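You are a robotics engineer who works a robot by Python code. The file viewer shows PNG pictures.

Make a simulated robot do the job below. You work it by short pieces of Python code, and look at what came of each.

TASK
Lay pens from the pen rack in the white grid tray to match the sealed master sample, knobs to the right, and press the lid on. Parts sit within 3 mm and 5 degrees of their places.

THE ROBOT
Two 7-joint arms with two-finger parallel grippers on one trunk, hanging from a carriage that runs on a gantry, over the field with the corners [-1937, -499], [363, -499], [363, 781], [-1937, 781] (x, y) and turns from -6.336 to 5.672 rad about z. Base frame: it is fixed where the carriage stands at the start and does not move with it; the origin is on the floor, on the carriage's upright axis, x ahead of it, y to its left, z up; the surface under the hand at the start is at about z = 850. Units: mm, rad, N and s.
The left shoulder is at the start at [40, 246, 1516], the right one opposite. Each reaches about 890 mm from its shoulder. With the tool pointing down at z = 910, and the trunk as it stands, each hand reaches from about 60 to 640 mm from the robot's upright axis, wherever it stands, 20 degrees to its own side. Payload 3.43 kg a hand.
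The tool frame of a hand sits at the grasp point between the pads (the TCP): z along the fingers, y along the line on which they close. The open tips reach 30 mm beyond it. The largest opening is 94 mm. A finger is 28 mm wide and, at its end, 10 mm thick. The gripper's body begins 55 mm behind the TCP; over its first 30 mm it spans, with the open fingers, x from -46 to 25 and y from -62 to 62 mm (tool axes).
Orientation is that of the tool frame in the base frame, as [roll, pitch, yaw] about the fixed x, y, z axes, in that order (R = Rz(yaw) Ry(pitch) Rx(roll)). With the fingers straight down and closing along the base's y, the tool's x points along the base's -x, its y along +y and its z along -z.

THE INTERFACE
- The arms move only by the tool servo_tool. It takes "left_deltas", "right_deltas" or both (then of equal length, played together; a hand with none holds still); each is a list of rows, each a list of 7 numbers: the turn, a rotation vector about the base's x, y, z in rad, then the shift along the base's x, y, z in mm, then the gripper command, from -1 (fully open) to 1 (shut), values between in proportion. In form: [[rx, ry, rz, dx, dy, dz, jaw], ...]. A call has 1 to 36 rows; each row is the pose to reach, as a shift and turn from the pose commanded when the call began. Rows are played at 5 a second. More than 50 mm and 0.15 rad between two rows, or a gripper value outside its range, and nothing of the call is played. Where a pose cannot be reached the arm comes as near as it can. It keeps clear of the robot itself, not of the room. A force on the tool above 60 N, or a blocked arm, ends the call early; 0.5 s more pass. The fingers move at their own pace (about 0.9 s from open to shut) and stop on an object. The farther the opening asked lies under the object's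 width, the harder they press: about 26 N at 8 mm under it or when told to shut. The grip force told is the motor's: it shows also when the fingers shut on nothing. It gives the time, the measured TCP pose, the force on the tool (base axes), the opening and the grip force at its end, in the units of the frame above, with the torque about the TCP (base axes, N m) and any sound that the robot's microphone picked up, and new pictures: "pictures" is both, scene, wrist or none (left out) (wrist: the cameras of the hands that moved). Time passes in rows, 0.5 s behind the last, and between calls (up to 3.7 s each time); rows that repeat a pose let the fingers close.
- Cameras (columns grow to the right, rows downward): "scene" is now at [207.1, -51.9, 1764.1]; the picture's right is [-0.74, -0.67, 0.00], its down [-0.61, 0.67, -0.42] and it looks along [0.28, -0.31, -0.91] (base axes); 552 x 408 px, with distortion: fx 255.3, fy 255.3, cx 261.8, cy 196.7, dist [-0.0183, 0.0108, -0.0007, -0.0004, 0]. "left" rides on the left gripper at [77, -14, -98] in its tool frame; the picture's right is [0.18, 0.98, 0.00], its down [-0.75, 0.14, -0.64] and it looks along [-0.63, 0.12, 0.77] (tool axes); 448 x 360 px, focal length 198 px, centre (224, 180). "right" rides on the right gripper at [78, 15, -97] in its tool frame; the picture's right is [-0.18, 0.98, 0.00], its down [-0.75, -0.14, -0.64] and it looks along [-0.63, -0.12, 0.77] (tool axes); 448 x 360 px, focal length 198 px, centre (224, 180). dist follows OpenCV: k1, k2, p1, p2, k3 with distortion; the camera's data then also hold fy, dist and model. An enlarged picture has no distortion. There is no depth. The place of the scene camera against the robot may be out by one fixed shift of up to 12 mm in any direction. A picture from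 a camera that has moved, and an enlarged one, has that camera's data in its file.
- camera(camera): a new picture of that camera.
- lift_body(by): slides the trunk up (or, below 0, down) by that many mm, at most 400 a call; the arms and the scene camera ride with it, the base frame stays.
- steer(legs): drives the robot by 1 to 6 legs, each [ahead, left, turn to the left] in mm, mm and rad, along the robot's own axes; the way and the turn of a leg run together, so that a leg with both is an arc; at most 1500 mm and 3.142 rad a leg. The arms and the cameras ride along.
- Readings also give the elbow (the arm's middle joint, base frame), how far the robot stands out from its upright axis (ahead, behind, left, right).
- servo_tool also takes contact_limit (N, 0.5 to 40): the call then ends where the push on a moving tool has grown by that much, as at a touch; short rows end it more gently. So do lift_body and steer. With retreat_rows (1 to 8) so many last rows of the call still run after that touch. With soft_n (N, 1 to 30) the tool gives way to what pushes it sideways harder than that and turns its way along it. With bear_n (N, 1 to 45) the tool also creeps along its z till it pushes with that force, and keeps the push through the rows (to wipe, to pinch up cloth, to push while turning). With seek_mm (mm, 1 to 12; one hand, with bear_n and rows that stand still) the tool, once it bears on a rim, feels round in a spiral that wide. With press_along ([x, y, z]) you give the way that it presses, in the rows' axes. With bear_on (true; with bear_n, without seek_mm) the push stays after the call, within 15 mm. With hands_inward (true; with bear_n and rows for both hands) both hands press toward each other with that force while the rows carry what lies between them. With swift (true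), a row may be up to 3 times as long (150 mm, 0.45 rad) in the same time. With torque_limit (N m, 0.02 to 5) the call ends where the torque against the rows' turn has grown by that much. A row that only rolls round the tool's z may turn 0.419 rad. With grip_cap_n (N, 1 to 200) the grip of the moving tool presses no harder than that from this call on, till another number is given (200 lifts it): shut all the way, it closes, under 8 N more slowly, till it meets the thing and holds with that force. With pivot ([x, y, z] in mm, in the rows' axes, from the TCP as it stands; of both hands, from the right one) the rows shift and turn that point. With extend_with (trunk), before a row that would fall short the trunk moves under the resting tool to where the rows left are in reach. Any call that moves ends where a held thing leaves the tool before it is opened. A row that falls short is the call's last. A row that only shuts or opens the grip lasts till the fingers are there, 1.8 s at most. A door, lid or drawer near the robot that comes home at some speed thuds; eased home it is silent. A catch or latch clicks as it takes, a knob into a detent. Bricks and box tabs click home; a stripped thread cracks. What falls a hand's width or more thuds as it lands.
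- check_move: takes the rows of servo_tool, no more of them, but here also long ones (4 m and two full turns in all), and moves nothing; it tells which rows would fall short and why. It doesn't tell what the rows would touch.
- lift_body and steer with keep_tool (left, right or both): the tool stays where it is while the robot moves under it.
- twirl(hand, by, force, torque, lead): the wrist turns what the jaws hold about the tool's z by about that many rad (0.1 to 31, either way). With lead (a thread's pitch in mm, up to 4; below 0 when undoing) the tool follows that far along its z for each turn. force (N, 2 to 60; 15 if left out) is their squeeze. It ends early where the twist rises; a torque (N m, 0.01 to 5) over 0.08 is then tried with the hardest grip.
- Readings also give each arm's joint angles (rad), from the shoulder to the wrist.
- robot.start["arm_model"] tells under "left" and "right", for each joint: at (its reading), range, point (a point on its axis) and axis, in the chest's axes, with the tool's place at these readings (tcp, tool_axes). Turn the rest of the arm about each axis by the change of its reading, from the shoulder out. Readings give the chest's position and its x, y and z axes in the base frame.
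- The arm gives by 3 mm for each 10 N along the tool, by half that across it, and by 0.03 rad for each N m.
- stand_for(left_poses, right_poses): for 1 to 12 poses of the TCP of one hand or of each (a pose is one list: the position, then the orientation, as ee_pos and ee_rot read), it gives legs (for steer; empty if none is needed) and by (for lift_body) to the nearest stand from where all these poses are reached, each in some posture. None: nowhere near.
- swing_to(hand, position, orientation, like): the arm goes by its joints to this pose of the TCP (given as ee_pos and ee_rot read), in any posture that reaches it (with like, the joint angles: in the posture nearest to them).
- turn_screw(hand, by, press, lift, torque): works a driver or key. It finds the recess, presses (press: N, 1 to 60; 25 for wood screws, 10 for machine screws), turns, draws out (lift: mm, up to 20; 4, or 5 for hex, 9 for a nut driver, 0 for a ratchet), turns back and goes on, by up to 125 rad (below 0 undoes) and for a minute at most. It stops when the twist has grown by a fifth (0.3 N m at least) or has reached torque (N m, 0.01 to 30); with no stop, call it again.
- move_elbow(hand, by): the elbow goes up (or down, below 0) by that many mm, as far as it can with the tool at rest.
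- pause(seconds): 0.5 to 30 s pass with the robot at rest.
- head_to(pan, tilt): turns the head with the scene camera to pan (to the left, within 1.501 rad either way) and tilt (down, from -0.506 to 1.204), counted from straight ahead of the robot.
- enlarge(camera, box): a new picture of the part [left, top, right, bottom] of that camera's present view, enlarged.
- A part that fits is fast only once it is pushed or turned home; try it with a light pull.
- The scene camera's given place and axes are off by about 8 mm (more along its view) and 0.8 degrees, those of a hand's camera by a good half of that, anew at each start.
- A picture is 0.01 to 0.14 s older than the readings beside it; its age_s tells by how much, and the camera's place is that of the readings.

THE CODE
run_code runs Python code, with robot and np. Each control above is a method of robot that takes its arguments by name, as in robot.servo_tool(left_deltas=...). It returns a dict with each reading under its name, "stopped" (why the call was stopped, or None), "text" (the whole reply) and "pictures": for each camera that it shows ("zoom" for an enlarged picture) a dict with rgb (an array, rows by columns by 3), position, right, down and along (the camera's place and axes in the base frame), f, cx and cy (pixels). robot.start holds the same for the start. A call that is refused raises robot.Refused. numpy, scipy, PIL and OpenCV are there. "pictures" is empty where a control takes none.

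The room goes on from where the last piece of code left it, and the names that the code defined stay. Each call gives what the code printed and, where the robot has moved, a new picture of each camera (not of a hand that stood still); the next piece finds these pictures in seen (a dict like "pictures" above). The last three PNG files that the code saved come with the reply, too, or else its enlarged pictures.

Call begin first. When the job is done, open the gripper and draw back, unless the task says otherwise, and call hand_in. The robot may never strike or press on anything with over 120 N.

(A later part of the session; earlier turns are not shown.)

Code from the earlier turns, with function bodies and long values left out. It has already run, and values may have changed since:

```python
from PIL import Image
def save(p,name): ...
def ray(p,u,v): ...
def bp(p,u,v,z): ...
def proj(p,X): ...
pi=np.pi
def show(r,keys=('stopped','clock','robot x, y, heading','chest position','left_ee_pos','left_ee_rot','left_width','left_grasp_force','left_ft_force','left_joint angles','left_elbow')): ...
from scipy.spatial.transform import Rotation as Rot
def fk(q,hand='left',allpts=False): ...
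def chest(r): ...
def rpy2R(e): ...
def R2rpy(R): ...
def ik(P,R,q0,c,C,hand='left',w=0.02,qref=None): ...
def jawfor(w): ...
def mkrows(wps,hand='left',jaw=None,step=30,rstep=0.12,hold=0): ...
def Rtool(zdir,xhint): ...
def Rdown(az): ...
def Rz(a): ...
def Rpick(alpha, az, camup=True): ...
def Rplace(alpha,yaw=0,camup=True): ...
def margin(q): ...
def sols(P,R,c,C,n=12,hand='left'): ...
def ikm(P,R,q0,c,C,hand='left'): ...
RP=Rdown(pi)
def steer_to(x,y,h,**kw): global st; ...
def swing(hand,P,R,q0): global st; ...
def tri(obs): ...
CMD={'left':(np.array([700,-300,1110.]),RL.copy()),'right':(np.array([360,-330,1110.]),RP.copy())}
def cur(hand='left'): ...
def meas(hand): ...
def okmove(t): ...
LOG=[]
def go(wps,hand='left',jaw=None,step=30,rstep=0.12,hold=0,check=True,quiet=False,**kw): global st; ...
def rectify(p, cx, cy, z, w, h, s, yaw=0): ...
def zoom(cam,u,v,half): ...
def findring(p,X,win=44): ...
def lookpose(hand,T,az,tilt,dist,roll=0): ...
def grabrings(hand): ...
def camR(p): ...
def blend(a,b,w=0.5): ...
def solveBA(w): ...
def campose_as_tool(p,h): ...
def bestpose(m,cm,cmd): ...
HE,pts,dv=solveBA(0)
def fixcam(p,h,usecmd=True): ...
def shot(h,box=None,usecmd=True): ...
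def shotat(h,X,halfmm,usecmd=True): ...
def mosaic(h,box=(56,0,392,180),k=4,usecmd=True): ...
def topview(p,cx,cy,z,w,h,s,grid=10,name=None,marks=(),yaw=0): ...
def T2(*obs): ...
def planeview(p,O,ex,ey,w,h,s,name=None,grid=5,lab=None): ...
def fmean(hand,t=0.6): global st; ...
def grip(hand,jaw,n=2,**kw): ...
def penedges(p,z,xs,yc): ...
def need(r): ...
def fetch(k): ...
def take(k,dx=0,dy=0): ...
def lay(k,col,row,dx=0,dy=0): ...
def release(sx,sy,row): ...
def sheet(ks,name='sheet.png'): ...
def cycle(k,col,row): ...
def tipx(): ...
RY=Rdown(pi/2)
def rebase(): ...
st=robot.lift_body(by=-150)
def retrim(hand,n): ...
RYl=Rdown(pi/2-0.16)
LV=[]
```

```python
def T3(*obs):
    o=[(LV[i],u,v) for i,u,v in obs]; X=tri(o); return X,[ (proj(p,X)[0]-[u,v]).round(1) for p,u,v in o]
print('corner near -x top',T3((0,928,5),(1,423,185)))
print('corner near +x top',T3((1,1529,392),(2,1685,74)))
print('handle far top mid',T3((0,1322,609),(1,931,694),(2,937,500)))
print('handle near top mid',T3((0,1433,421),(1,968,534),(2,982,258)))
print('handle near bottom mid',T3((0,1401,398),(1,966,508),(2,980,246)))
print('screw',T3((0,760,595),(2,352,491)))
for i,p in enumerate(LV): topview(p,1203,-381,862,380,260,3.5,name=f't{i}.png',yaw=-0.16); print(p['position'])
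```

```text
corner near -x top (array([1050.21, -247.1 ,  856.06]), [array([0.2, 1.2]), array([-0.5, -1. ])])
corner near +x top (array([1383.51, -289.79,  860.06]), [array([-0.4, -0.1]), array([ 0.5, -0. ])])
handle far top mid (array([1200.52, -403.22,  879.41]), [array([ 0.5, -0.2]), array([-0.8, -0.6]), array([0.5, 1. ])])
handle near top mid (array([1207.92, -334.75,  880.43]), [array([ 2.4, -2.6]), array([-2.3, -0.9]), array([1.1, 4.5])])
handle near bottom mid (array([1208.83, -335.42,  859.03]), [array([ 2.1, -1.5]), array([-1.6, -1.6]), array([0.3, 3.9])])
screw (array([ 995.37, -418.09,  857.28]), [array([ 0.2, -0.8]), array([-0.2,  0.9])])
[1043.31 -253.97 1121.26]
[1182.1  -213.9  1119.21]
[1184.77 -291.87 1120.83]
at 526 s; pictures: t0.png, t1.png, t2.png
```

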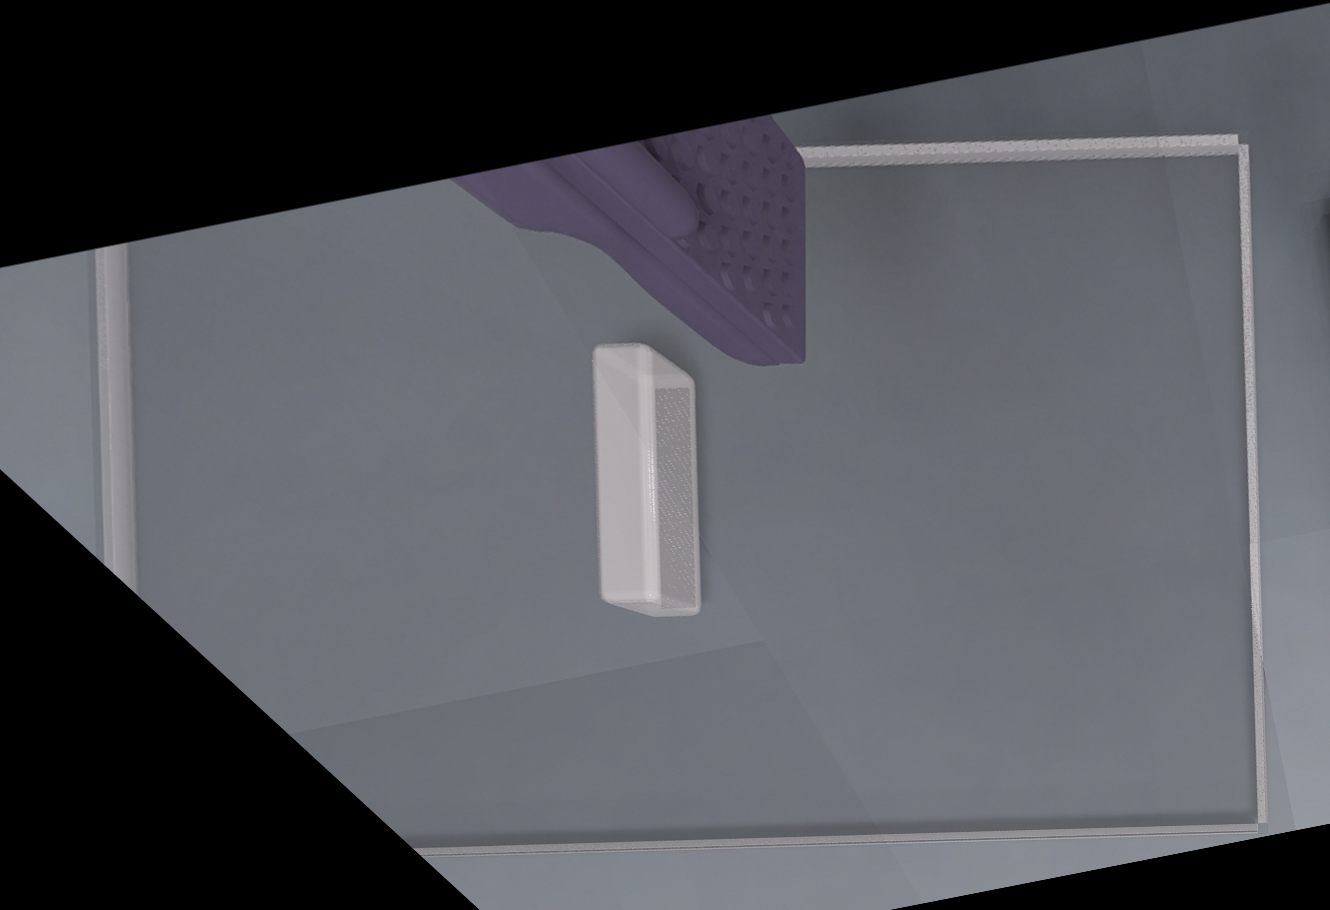

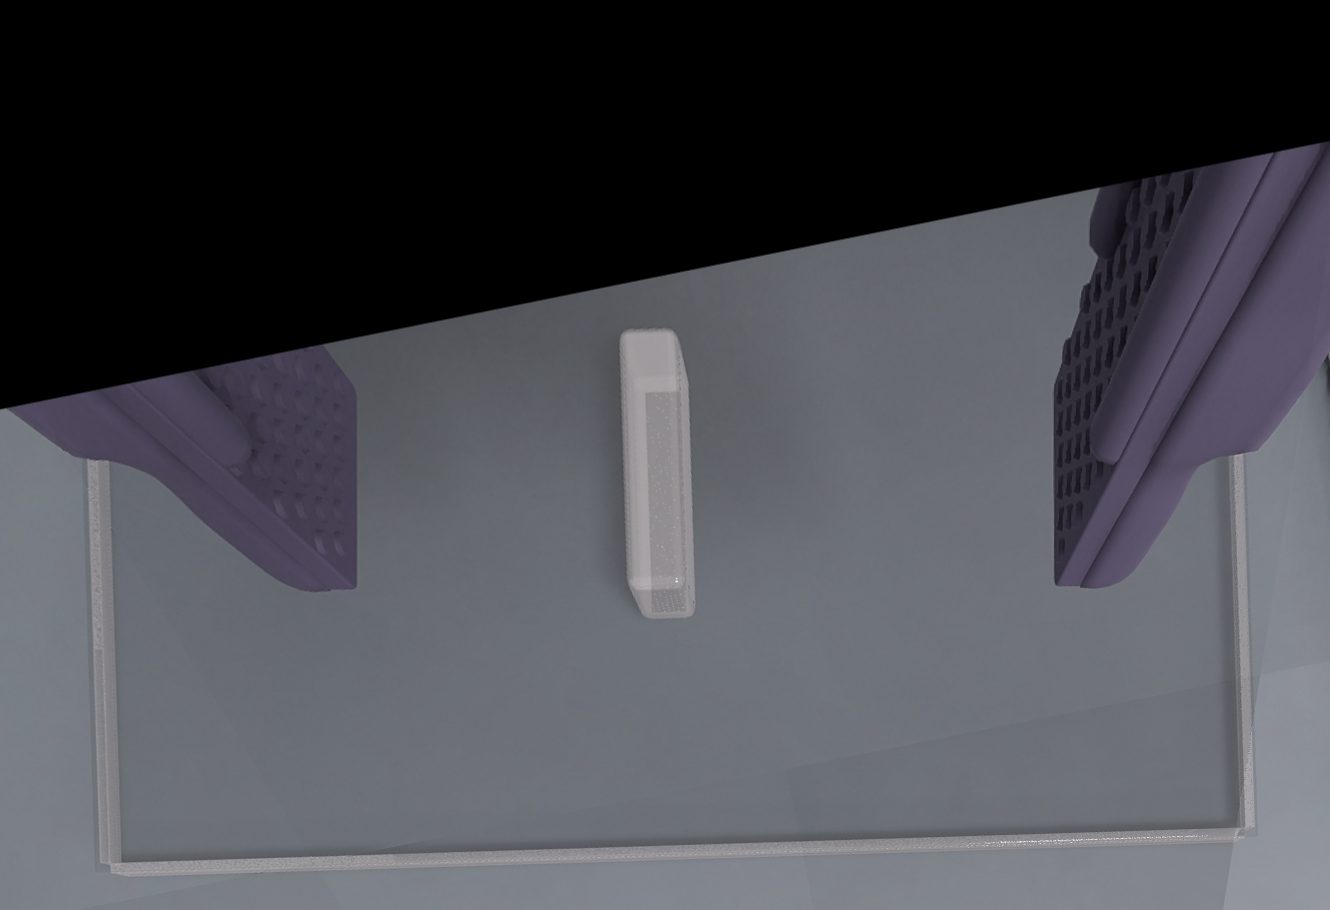

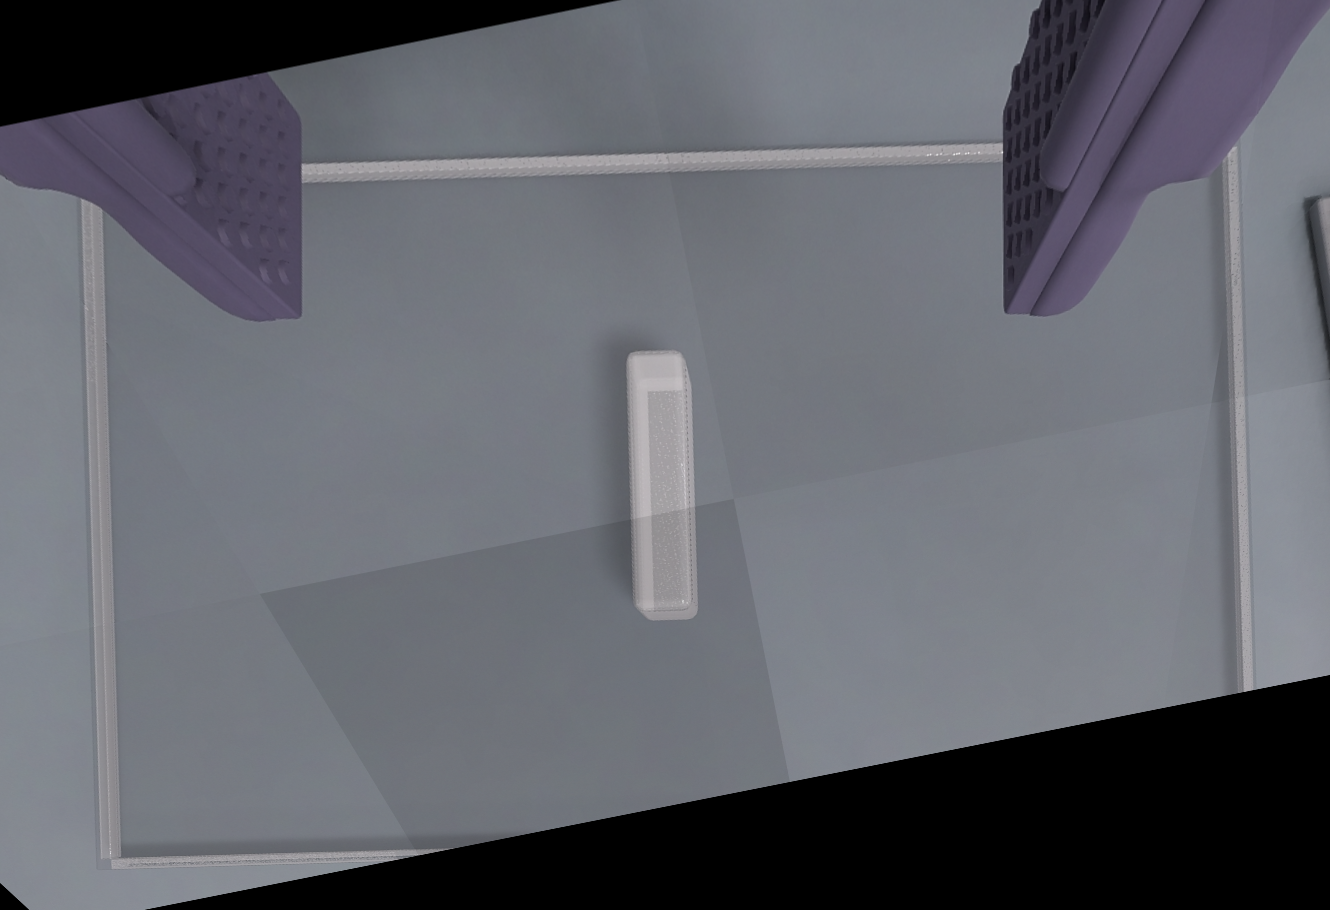

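```python
LY=-0.1275; RYl=Rdown(pi/2+LY); LC=np.array([1204.1,-368.6])
go([([*LC,980],RYl)],'left',jaw=jawfor(36),hold=2)
go([([*LC,950],RYl)],'left',hold=2)
go([([*LC,925],RYl)],'left',hold=2); retrim('left',6)
go([([*LC,920],RYl)],'left',hold=2)
m=mosaic('left',(0,0,448,180)); topview(m,*LC,881,120,120,7,name='t0.png',yaw=LY,marks=[[LC+Rz(LY)[:2,:2]@[a,b] for a,b in [(-7.5,-34),(7.5,-34),(7.5,34),(-7.5,34),(-7.5,-34)]]])
print(st['left_joint angles'])
```

```text
left cmd [1204.1 -368.6  980. ] err [ 0.8  1.5 -1. ] mrad [ 4. -2. -2.] F [0.6, -0.2, -0.5] w 36.2 g 0.1 cz 1310.9
left cmd [1204.1 -368.6  950. ] err [-0.8  0.8 -1.7] mrad [ 4. -2. -4.] F [0.5, -0.2, 0.9] w 36.2 g 0.1 cz 1315.8
left cmd [1204.1 -368.6  925. ] err [-1.1  0.3 -0.9] mrad [ 6. -2. -2.] F [-0.1, -0.7, -0.6] w 36.2 g 0.1 cz 1315.9
trim [-0.5   1.08 -1.3 ] [ 3.07  0.08 -0.55]
left cmd [1204.1 -368.6  920. ] err [ 0.9 -0.5 -1.3] mrad [-1.  2.  2.] F [0.3, -0.3, 0.6] w 36.2 g 0.0 cz 1315.8
[-1.18, 1.927, 0.028, 0.927, -0.529, 0.716, 1.244]
at 530 s; pictures: scene, left, t0.png
```

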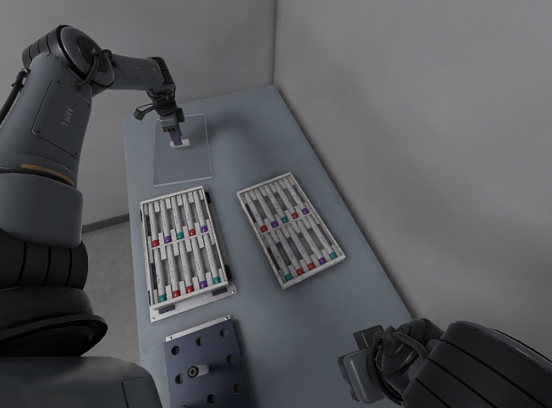

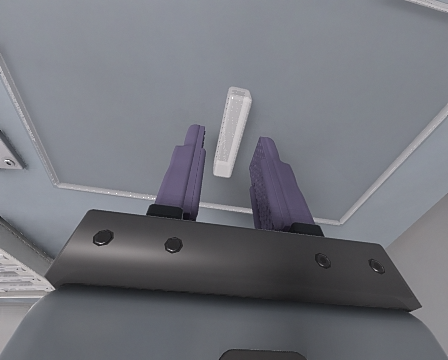

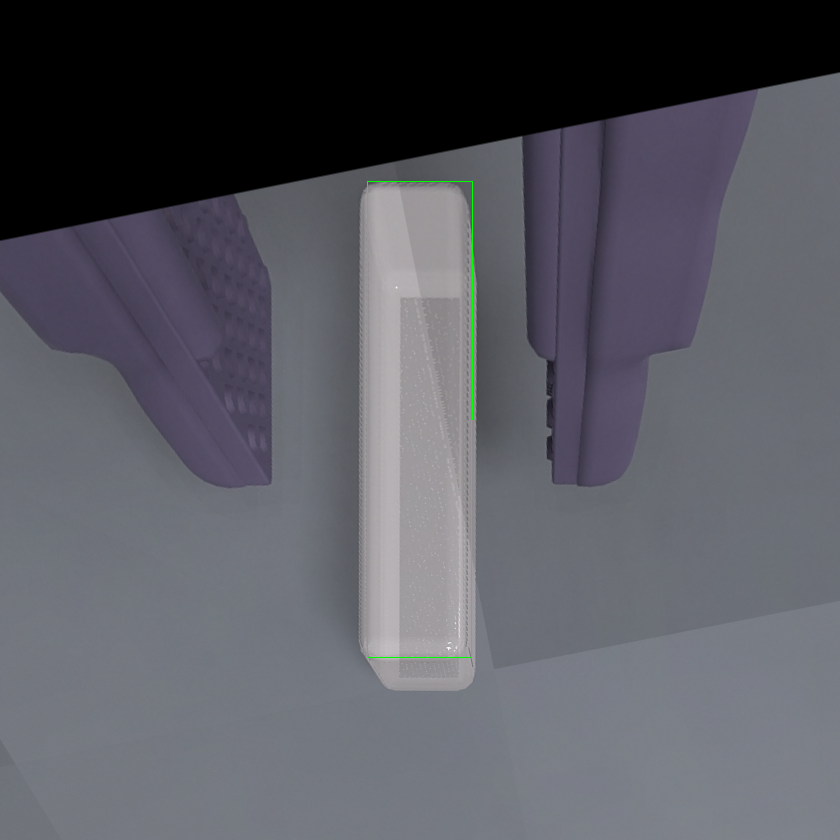

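```python
LC=LC+Rz(LY)[:2,:2]@[0.4,0]
need(go([([*LC,897],RYl)],'left',hold=2,step=5,contact_limit=3))
for zz in [895,894,893,892,891,890,889,888]:
    r=go([([*LC,zz],RYl)],'left',hold=3,check=False)
    if r['left_ft_force'][2]>2: break
```

```text
Traceback (most recent call last):
  File "code55", line 3, in <module>
    need(go([([*LC,897],RYl)],'left',hold=2,step=5,contact_limit=3))
         ~~^^^^^^^^^^^^^^^^^^^^^^^^^^^^^^^^^^^^^^^^^^^^^^^^^^^^^^^^
  File "code14", line 21, in go
    if not okmove(t): raise RuntimeError(t)
                      ^^^^^^^^^^^^^^^^^^^^^
RuntimeError: left hand would fall short: row 2, 3, 4, 5, 6, 7 (row 2: joint 1 at its end (1 is at the shoulder); short by 3.0 mm and 0.0 rad; another posture of the arm reaches the last pose; with extend_with the robot looks for a place from which the rows are in reach)
at 530 s; pictures: scene
```

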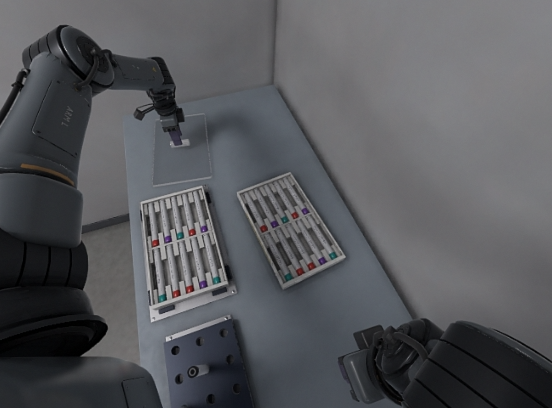

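```python
go([([*LC,985],RYl)],'left',hold=1); print(st['left_joint angles'],st['left_elbow'])
st=robot.move_elbow(hand='left',by=-110); show(st)
c,C=chest(st)
for zz in [985,893]:
    q,ep,er=ikm([*LC,zz],RYl,np.array(st['left_joint angles']),c,C); print(q,ep,(c+C@fk(q,allpts=True)[2][3]).round())
print(robot.check_move(left_deltas=mkrows([([*LC,888],RYl)],'left',step=5))['text'])
```

```text
left cmd [1204.5  -368.65  985.  ] err [ 0.2  -0.35 -0.2 ] mrad [-1.  1.  2.] F [-0.6, 0.5, 0.1] w 36.2 g 0.0 cz 1315.8
[-0.806, 1.93, -0.166, 1.004, -0.745, 0.703, 1.105] [942.0, -255.0, 1371.2]
stopped : None | clock : 532.1 | robot x, y, heading : [362.6, -240.9, -1.357] | chest position : [360.8, -241.1, 1316.3] | left_ee_pos : [1205.1, -368.8, 985.0] | left_ee_rot : [-3.141, 0.001, 1.445] | left_width : 36.2 | left_grasp_force : 0.0 | left_ft_force : [0.7, 0.5, 1.1] | left_joint angles : [-1.115, 1.796, 0.497, 0.826, -1.145, 0.49, 0.759] | left_elbow : [945.3, -245.6, 1331.1] | 
[-0.79  1.98 -0.3   1.05 -0.59  0.74  1.22] 0.03619328346879099 [ 941. -265. 1384.]
[-1.15  1.96 -0.15  1.02 -0.28  0.66  1.44] 9.62824438418069 [ 945. -280. 1338.]
left hand would fall short: row 16, 17, 18, 19, 20 (row 16: joint 1 at its end (1 is at the shoulder); short by 6.0 mm and 0.0 rad; another posture of the arm reaches the last pose; with extend_with the robot looks for a place from which the rows are in reach)
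at 532 s; pictures: scene, left
```

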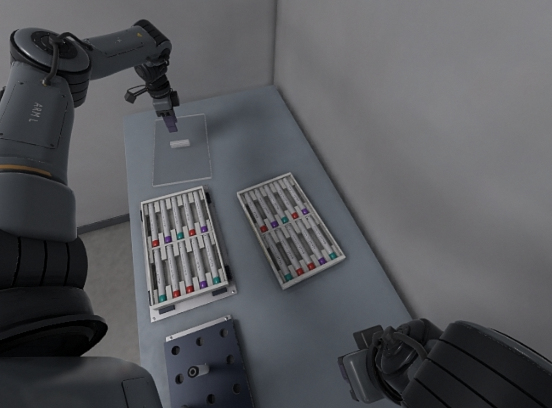

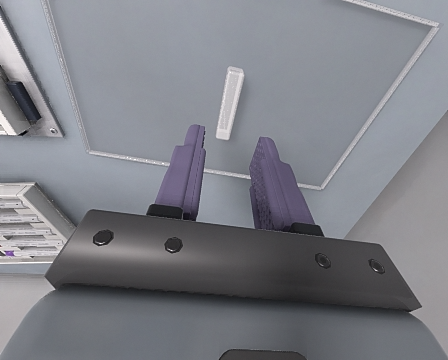

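```python
st=robot.lift_body(by=-60,keep_tool='both'); show(st); print(st['right_ee_pos']); rebase()
for zz in [975,960,945,930]:
    go([([*LC,zz],RYl)],'left',hold=2)
retrim('left',4); print(st['left_joint angles'])
print(robot.check_move(left_deltas=mkrows([([*LC,888],RYl)],'left',step=5))['text'])
```

```text
stopped : None | clock : 534.0 | robot x, y, heading : [362.7, -240.9, -1.357] | chest position : [360.8, -239.7, 1255.8] | left_ee_pos : [1204.7, -369.0, 985.5] | left_ee_rot : [-3.14, 0.001, 1.445] | left_width : 36.2 | left_grasp_force : 0.2 | left_ft_force : [0.3, 0.3, 0.6] | left_joint angles : [-0.908, 1.787, 0.51, 0.789, -1.368, 0.382, 0.625] | left_elbow : [946.7, -238.4, 1286.1] | 
[402.6, -586.1, 1102.5]
left cmd [1204.5  -368.65  975.  ] err [ 0.5  -0.55 -1.4 ] mrad [-1.  1.  2.] F [1.0, -0.4, 0.7] w 36.2 g 0.1 cz 1255.8
left cmd [1204.5  -368.65  960.  ] err [-1.    0.15 -1.7 ] mrad [-1.  1.  2.] F [-0.1, -0.3, 0.2] w 36.2 g 0.0 cz 1255.8
left cmd [1204.5  -368.65  945.  ] err [-1.   -1.15 -0.9 ] mrad [-1.  1.  2.] F [0.1, -0.1, -1.0] w 36.2 g 0.1 cz 1258.5
left cmd [1204.5  -368.65  930.  ] err [-0.2  -0.45 -0.9 ] mrad [-1.  1.  2.] F [0.8, -0.5, -1.3] w 36.2 g 0.1 cz 1258.5
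trim [-0.42 -0.5  -1.22] [-0.92  0.71  1.7 ]
[-1.063, 1.803, 0.429, 0.843, -1.131, 0.503, 0.777]
every row is in reach
at 537 s; pictures: scene, left
```

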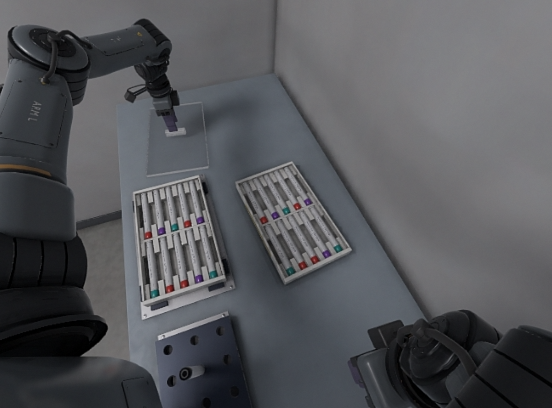

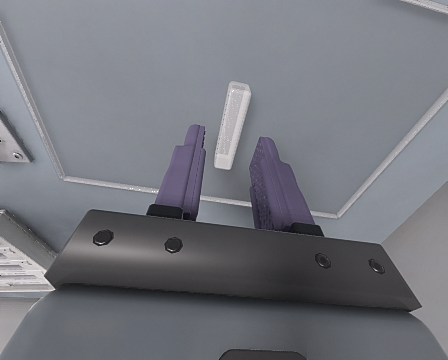

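```python
need(go([([*LC,897],RYl)],'left',hold=2,step=5,contact_limit=3))
for zz in [895,894,893,892,891,890,889,888]:
    r=go([([*LC,zz],RYl)],'left',hold=3,check=False)
    if r['left_ft_force'][2]>2: break
print(st['left_joint angles'])
```

```text
left cmd [1204.5  -368.65  897.  ] err [-0.9  -0.05  1.3 ] mrad [-1.  1.  2.] F [-0.2, -0.2, -0.5] w 36.2 g 0.0 cz 1259.9
left cmd [1204.5  -368.65  895.  ] err [ 0.2  -0.15 -0.6 ] mrad [-1.  1.  2.] F [0.3, 0.8, 0.2] w 36.2 g 0.1 cz 1260.1
left cmd [1204.5  -368.65  894.  ] err [-0.1  -0.45  0.  ] mrad [-1.  1.  2.] F [-0.5, -0.4, -0.1] w 36.2 g 0.0 cz 1260.2
left cmd [1204.5  -368.65  893.  ] err [ 0.6  -1.05 -1.4 ] mrad [-1.  1.  2.] F [0.4, -0.3, -0.2] w 36.2 g 0.1 cz 1260.1
left cmd [1204.5  -368.65  892.  ] err [ 0.7  -0.85  0.  ] mrad [-1.  1.  2.] F [-0.4, -0.8, 0.1] w 36.2 g 0.0 cz 1260.1
left cmd [1204.5  -368.65  891.  ] err [ 0.1  -0.95  0.2 ] mrad [-1.  1.  2.] F [-0.5, -0.8, 0.3] w 36.2 g 0.0 cz 1260.1
left cmd [1204.5  -368.65  890.  ] err [ 0.6  -0.05 -0.5 ] mrad [-1.  1.  2.] F [-0.2, 1.1, 0.6] w 36.2 g 0.0 cz 1260.1
left cmd [1204.5  -368.65  889.  ] err [ 0.9  -1.45 -0.8 ] mrad [-1.  1.  2.] F [-0.2, 0.2, 1.8] w 36.1 g 0.0 cz 1260.1
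left cmd [1204.5  -368.65  888.  ] err [ 1.1  -1.45  0.2 ] mrad [-1.  2.  2.] F [-1.0, -1.1, 2.1] w 35.9 g 0.1 cz 1260.1
[-1.094, 1.885, 0.112, 0.915, -0.745, 0.672, 1.073]
at 546 s; pictures: scene, left
```

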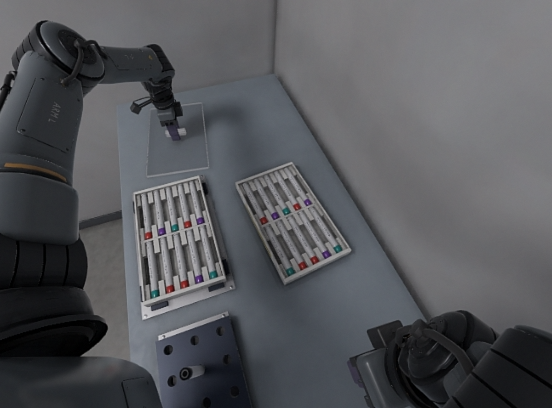

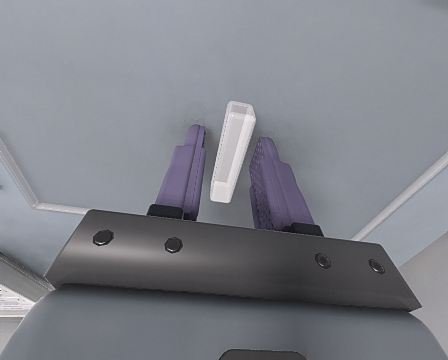

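```python
go([([*LC,889.8],RYl)],'left',hold=1,check=False)
need(grip('left',1.0,5))
need(go([([*LC,915],RYl)],'left',hold=2,step=5,contact_limit=8))
need(go([([*LC,975],RYl)],'left',hold=2,step=15))
print(fmean('left',1.0),st['left_ft_torque'])
```

```text
left cmd [1204.5  -368.65  889.8 ] err [ 1.1  -0.55 -1.1 ] mrad [-1.  1.  2.] F [-1.2, 1.0, 0.2] w 36.2 g 0.1 cz 1260.0
left cmd [1204.5  -368.65  889.8 ] err [ 1.3  -0.65 -1.  ] mrad [-1.  1.  2.] F [0.4, 0.4, 1.6] w 15.5 g 25.7 cz 1260.1
left cmd [1204.5  -368.65  915.  ] err [ 0.8   0.75 -1.7 ] mrad [0. 2. 2.] F [-0.2, -0.2, -1.5] w 15.5 g 25.9 cz 1260.0
left cmd [1204.5  -368.65  975.  ] err [-0.3  -0.15 -0.3 ] mrad [-1.  2.  2.] F [0.5, 0.0, -1.2] w 15.5 g 26.4 cz 1260.0
[ 0.  -0.4 -1. ] [-0.01, 0.03, -0.01]
at 553 s; pictures: scene, left
```

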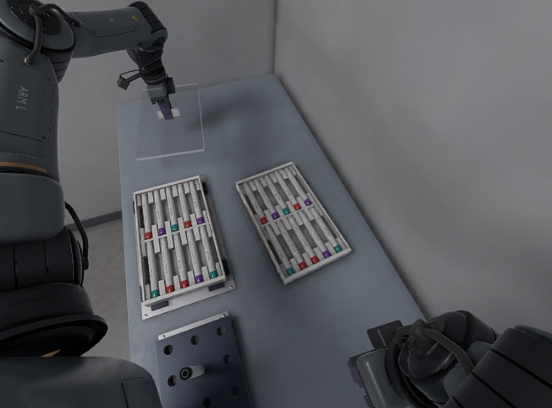

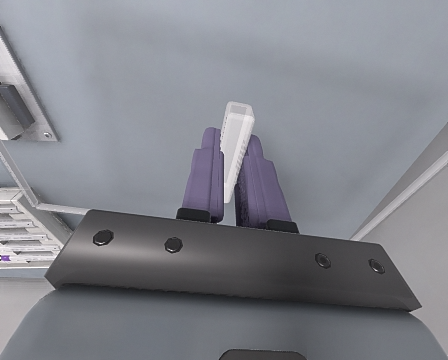

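```python
need(go([([*LC,1010],RYl),([1000,-330,1010],RY)],'left',hold=1,step=20)); print(st['left_joint angles'],st['left_elbow'])
st=robot.lift_body(by=140,keep_tool='left'); show(st); print(st['right_ee_pos']); rebase()
```

```text
left cmd [1000. -330. 1010.] err [-0.2  0.5  0.7] mrad [-1.  1. -6.] F [0.0, -0.2, -1.4] w 15.5 g 26.0 cz 1257.7
[0.539, 2.138, -0.981, 2.028, -1.038, 0.278, 1.475] [889.0, -94.0, 1404.8]
stopped : None | clock : 558.9 | robot x, y, heading : [362.7, -240.9, -1.357] | chest position : [360.1, -239.0, 1396.4] | left_ee_pos : [1000.5, -329.2, 1009.8] | left_ee_rot : [-3.141, 0.001, 1.565] | left_width : 15.5 | left_grasp_force : 25.6 | left_ft_force : [-0.9, 0.4, -2.3] | left_joint angles : [0.449, 1.881, -1.185, 1.892, -0.812, 0.063, 1.447] | left_elbow : [928.6, -131.8, 1471.8] | 
[401.4, -588.1, 1240.8]
at 559 s; pictures: scene, right, left
```

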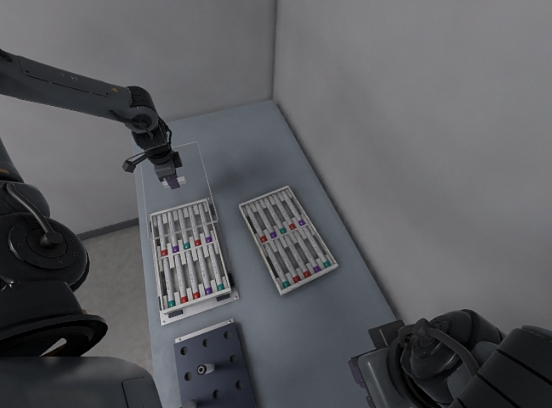

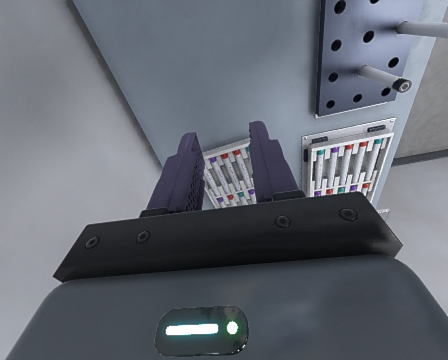

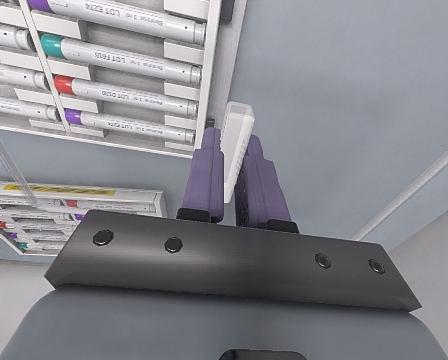

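```python
steer_to(360,-50,-1.25,keep_tool='left'); print(st['right_ee_pos'],st['right_elbow']); rebase()
TC=np.array([812.8,-313.7])
for P in [[950,-325,1000],[900,-320,990],[850,-316,980],[*TC,970],[*TC,955]]:
    need(go([(P,RY)],'left',hold=2,step=20))
retrim('left',5); need(go([([*TC,945],RY)],'left',hold=2)); print(st['left_joint angles'],st['left_elbow'])
```

```text
stopped : None | clock : 564.6 | robot x, y, heading : [356.5, -49.5, -1.237] | chest position : [357.6, -49.6, 1398.5] | left_ee_pos : [1001.0, -329.2, 1010.9] | left_ee_rot : [-3.14, 0.003, 1.569] | left_width : 15.5 | left_grasp_force : 26.0 | left_ft_force : [0.2, 0.6, -1.9] | left_joint angles : [0.979, 1.114, -1.068, 1.281, -1.459, -0.225, 1.328] | left_elbow : [930.3, -55.6, 1313.2] | 
[437.2, -390.7, 1242.7] [163.4, -464.6, 1564.6]
left cmd [ 950. -325. 1000.] err [ 0.1  1.5 -1.4] mrad [-3.  2.  0.] F [0.8, -0.1, -1.8] w 15.5 g 26.1 cz 1400.7
left cmd [ 900. -320.  990.] err [ 0.8  0.2 -2.4] mrad [-1.  4.  0.] F [0.6, -0.3, -2.1] w 15.5 g 26.1 cz 1400.7
left cmd [ 850. -316.  980.] err [-1.1  1.4 -1.8] mrad [-1.  2.  0.] F [-0.5, -1.0, -2.6] w 15.5 g 25.7 cz 1396.9
left cmd [ 812.8 -313.7  970. ] err [-1.3  0.7 -1.2] mrad [-1.  2.  0.] F [0.0, -0.6, -2.6] w 15.5 g 25.7 cz 1396.9
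left cmd [ 812.8 -313.7  955. ] err [ 0.3  1.3 -1.7] mrad [-1.  2. -2.] F [0.3, 0.8, -2.0] w 15.5 g 26.0 cz 1396.9
trim [-0.24  1.02 -1.7 ] [-1.4   1.99 -0.2 ]
left cmd [ 812.8 -313.7  945. ] err [ 1.2 -0.6 -0.3] mrad [-3.  2.  0.] F [0.4, -0.9, -1.8] w 15.5 g 25.8 cz 1396.9
[0.984, 1.077, -1.412, 1.808, -1.269, -0.344, 1.894] [922.6, -64.0, 1297.5]
at 570 s; pictures: scene, right, left
```

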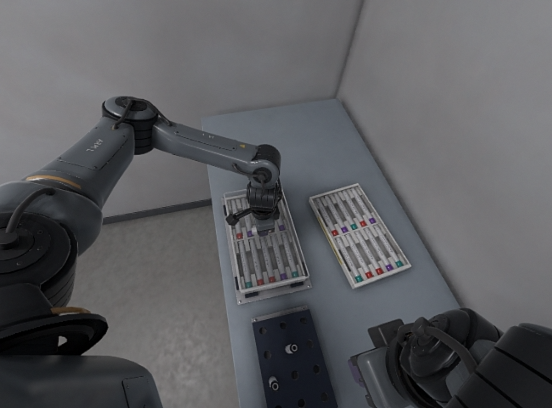

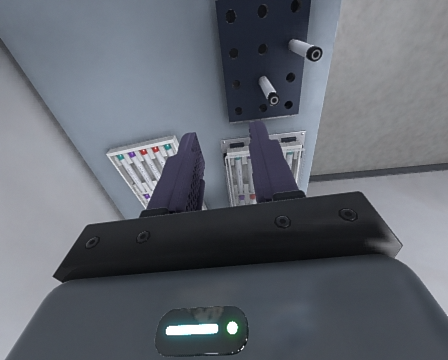

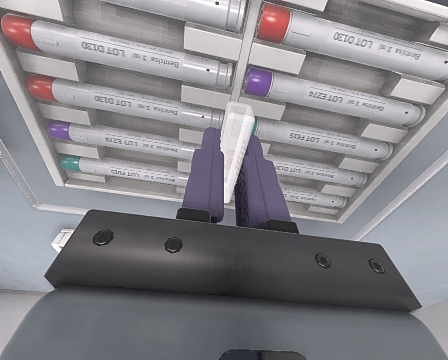

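```python
need(go([([*TC,930],RY)],'left',hold=2,step=5,contact_limit=3))
print(st['right_joint angles'])
need(go([([450,-340,1150],Rdown(pi+1.5))],'right',jaw=-1.0,hold=1))
P,R=lookpose('right',[647,-314,885],2*pi,0.38,300); print(P)
P,R=np.array([570,-328,1065.]),Rtool([np.sin(0.25),0,-np.cos(0.25)],[1,0,0])
print(P+R@HE['right'][0])
need(go([([500,-328,1120],Rdown(pi+2.6)),(P,R)],'right',hold=2)); print(st['right_joint angles'])
```

```text
left cmd [ 812.8 -313.7  930. ] err [0.7 0.9 0.2] mrad [-1.  2.  0.] F [0.0, 0.5, -1.0] w 15.5 g 25.6 cz 1396.9
[2.107, 0.314, -1.749, 2.129, -1.288, 0.428, 2.103]
right cmd [ 450. -340. 1150.] err [ 0.7 -0.8 -0.5] mrad [-1.  2.  3.] F [0.0, 0.2, -0.1] w 93.6 g 0.1 cz 1398.5
[ 610.54 -299.   1065.99]
[ 615.18 -341.35 1178.87]
right cmd [ 570. -328. 1065.] err [ 1.3 -0.1 -1.7] mrad [ 3. -1.  1.] F [0.1, 0.1, 0.1] w 93.6 g 0.0 cz 1397.6
[1.951, -0.157, -2.159, 1.923, -0.665, -0.028, -0.777]
at 578 s; pictures: scene, right, left
```

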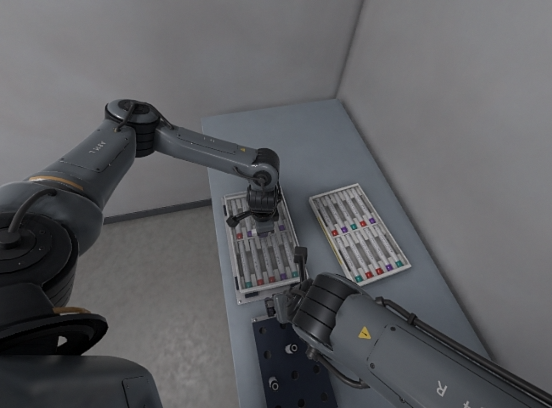

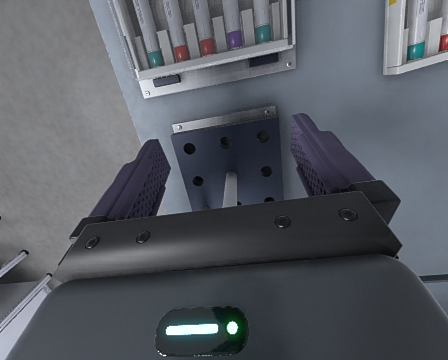

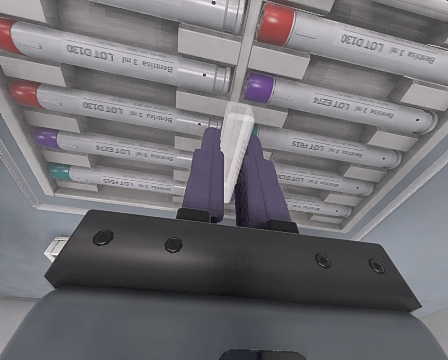

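```python
RC=Rtool([np.sin(0.25),0,-np.cos(0.25)],[1,0,0])
def cornerview(y,name,zc=1110,x=647.5,zp=887):
    Pc=np.array([x,y,zc]); need(go([(Pc-RC@HE['right'][0],RC)],'right',hold=2,quiet=True))
    p=shotat('right',[x+8,y,zp],30); print(p['position'])
    return topview(p,x+8,y,zp,50,44,14,grid=2,name=name)
a=cornerview(-412,'t0.png'); b=cornerview(-215,'t1.png')
```

```text
[ 648.19 -411.93 1109.11]
[ 648.32 -215.53 1108.79]
at 582 s; pictures: scene, right, t0.png, t1.png
```

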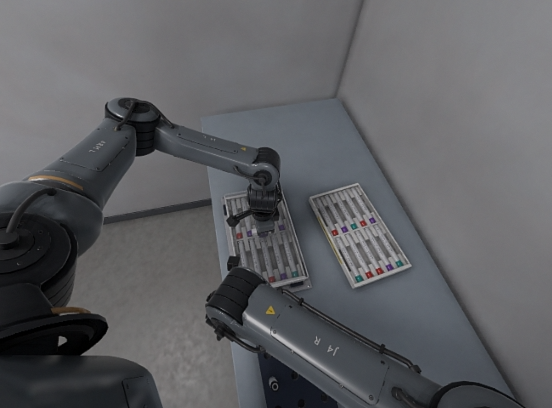

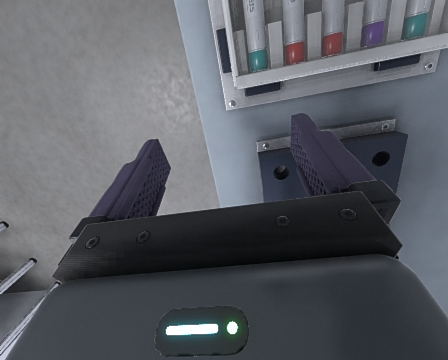

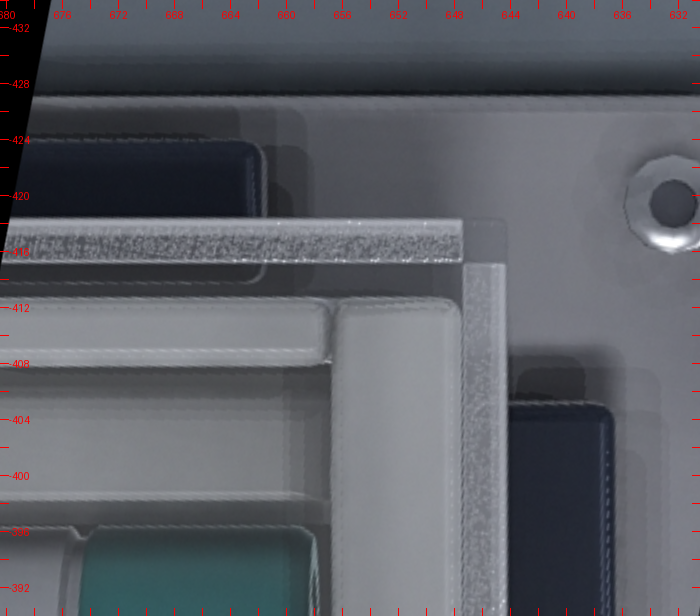

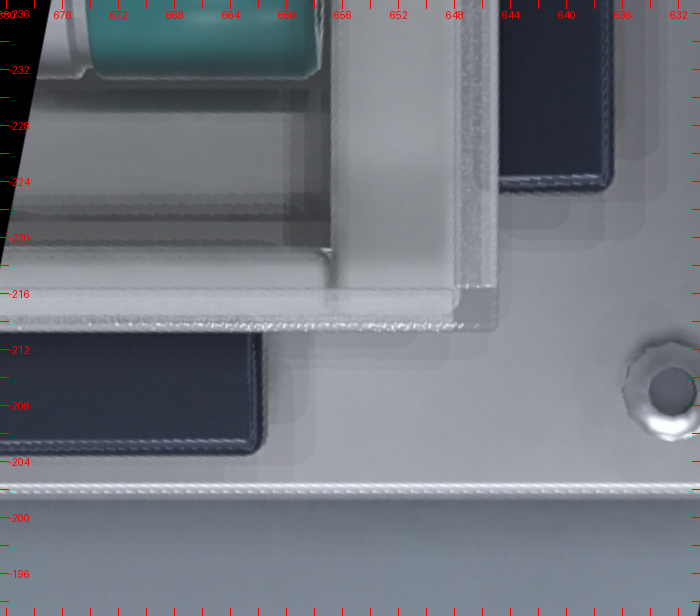

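```python
TL=np.array([812.35,-310.95]); TY=0.003
need(go([([*TL,928],Rz(TY)@RY)],'left',hold=3,step=2,contact_limit=3))
b=cornerview(-215,'t1.png'); a=cornerview(-412,'t0.png')
```

```text
left cmd [ 812.35 -310.95  928.  ] err [ 1.15 -0.55  2.2 ] mrad [ 1.  3. -4.] F [-0.3, -0.1, -1.8] w 15.5 g 25.8 cz 1395.0
[ 648.36 -215.45 1108.69]
[ 647.03 -412.29 1109.34]
at 586 s; pictures: scene, right, left, t1.png, t0.png
```

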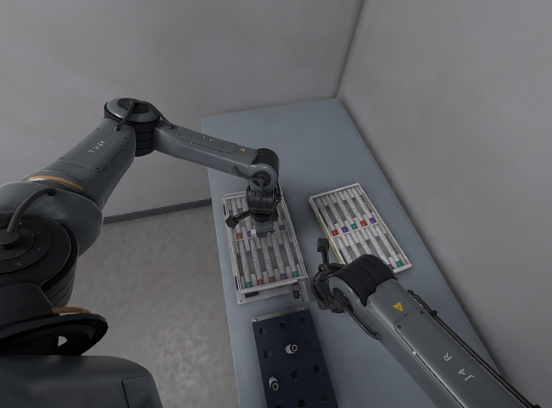

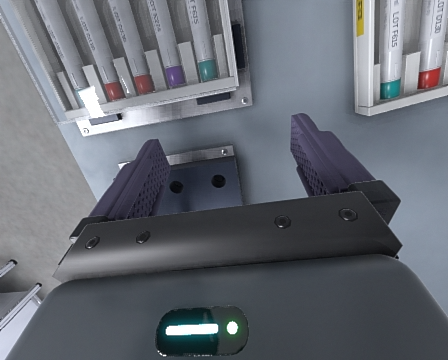

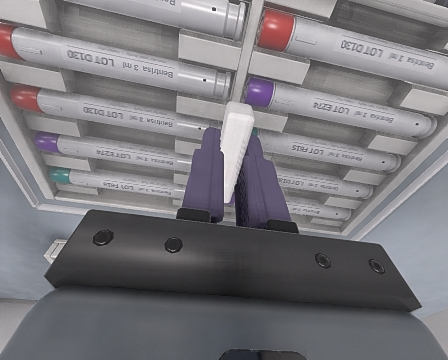

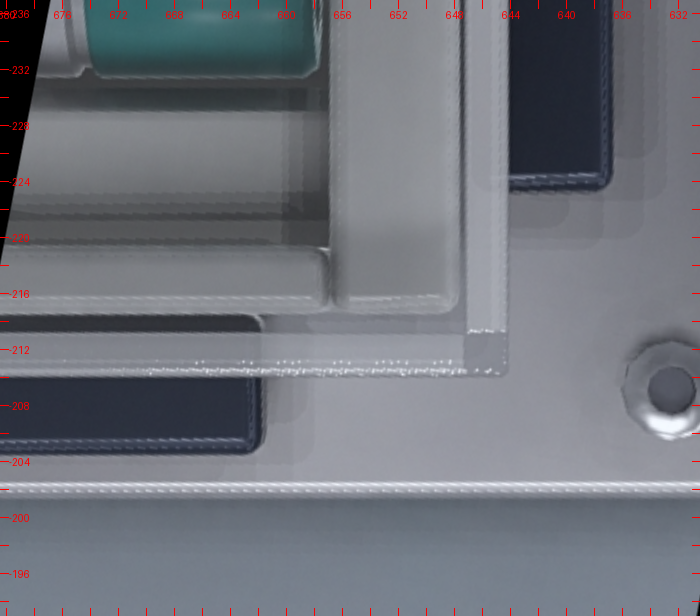

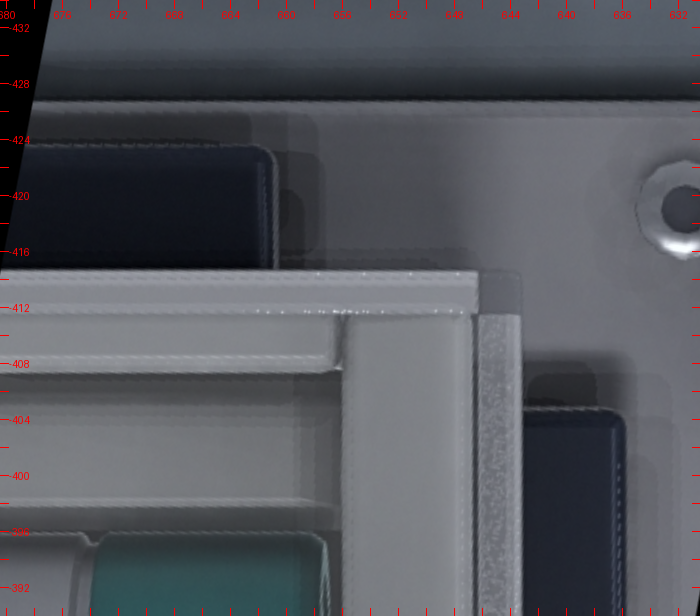

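```python
TL=TL+[0,-0.95]
need(go([([*TL,928],Rz(TY)@RY)],'left',hold=3,step=2,contact_limit=3))
a=cornerview(-412,'t0.png')
RE=Rtool([np.sin(0.45),0,-np.cos(0.45)],[-1,0,0])
Pc=np.array([520,-412.4,1110]); P=Pc-RE@HE['right'][0]; print(P)
need(go([([560,-430,1100],RC)],'right',quiet=True))
need(go([([540,-430,1110],Rdown(pi+1.6))],'right',quiet=True))
need(go([([560,-430,1100],RP),(P,RE)],'right',hold=2))
p=shot('right'); print(p['position'],proj(p,[[650,-412,886],[975,-412,886]]))
```

```text
left cmd [ 812.35 -311.9   928.  ] err [0.85 0.3  1.3 ] mrad [ 1.  3. -4.] F [0.0, 0.2, -1.5] w 15.5 g 26.5 cz 1395.0
[ 647.03 -412.12 1109.31]
[ 627.91 -425.75 1052.01]
right cmd [ 627.91 -425.75 1052.01] err [ 0.79  2.25 -0.81] mrad [-1. -2. -1.] F [0.6, -0.6, -0.7] w 93.6 g 0.1 cz 1396.5
[ 520.41 -411.14 1109.59] [[228.67  39.34]
 [247.77 172.75]]
at 597 s; pictures: scene, right, t0.png
```

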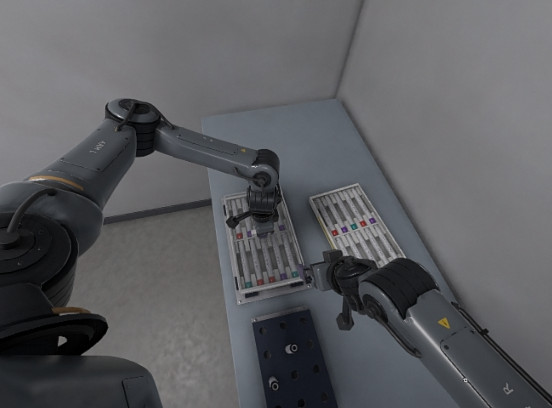

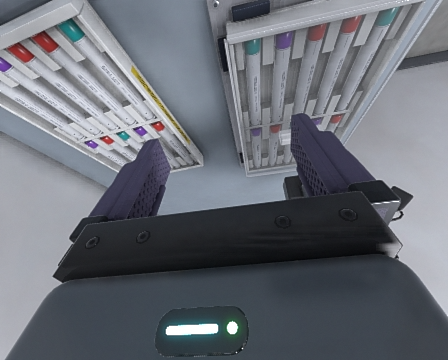

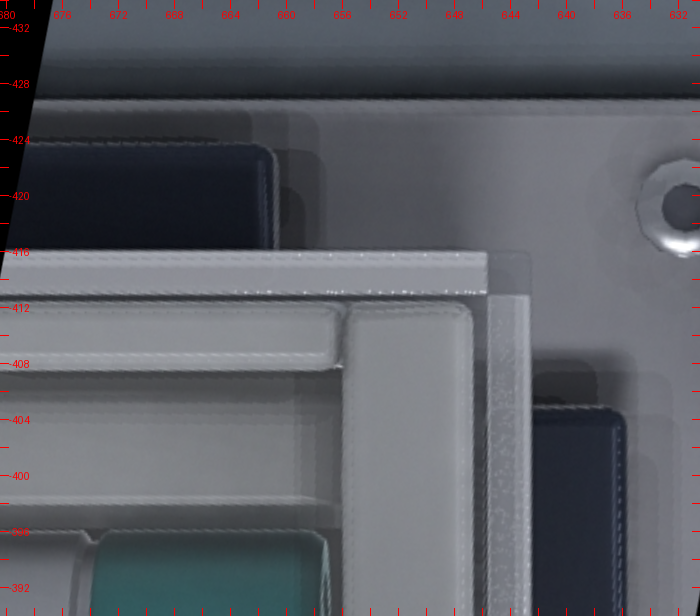

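```python
def edgeviews(y,name):
    ims=[]
    for x in [680,800,955]:
        p=shotat('right',[x,y,887],25); ims.append(topview(p,x,y,888,70,30,12,grid=2))
    S=Image.new('RGB',(840,1080)); [S.paste(i,(0,360*j)) for j,i in enumerate(ims)]; S.save(name); return p
p=edgeviews(-412,'t0.png'); save(p,'a.png')
```

```text
at 598 s; pictures: t0.png, a.png
```

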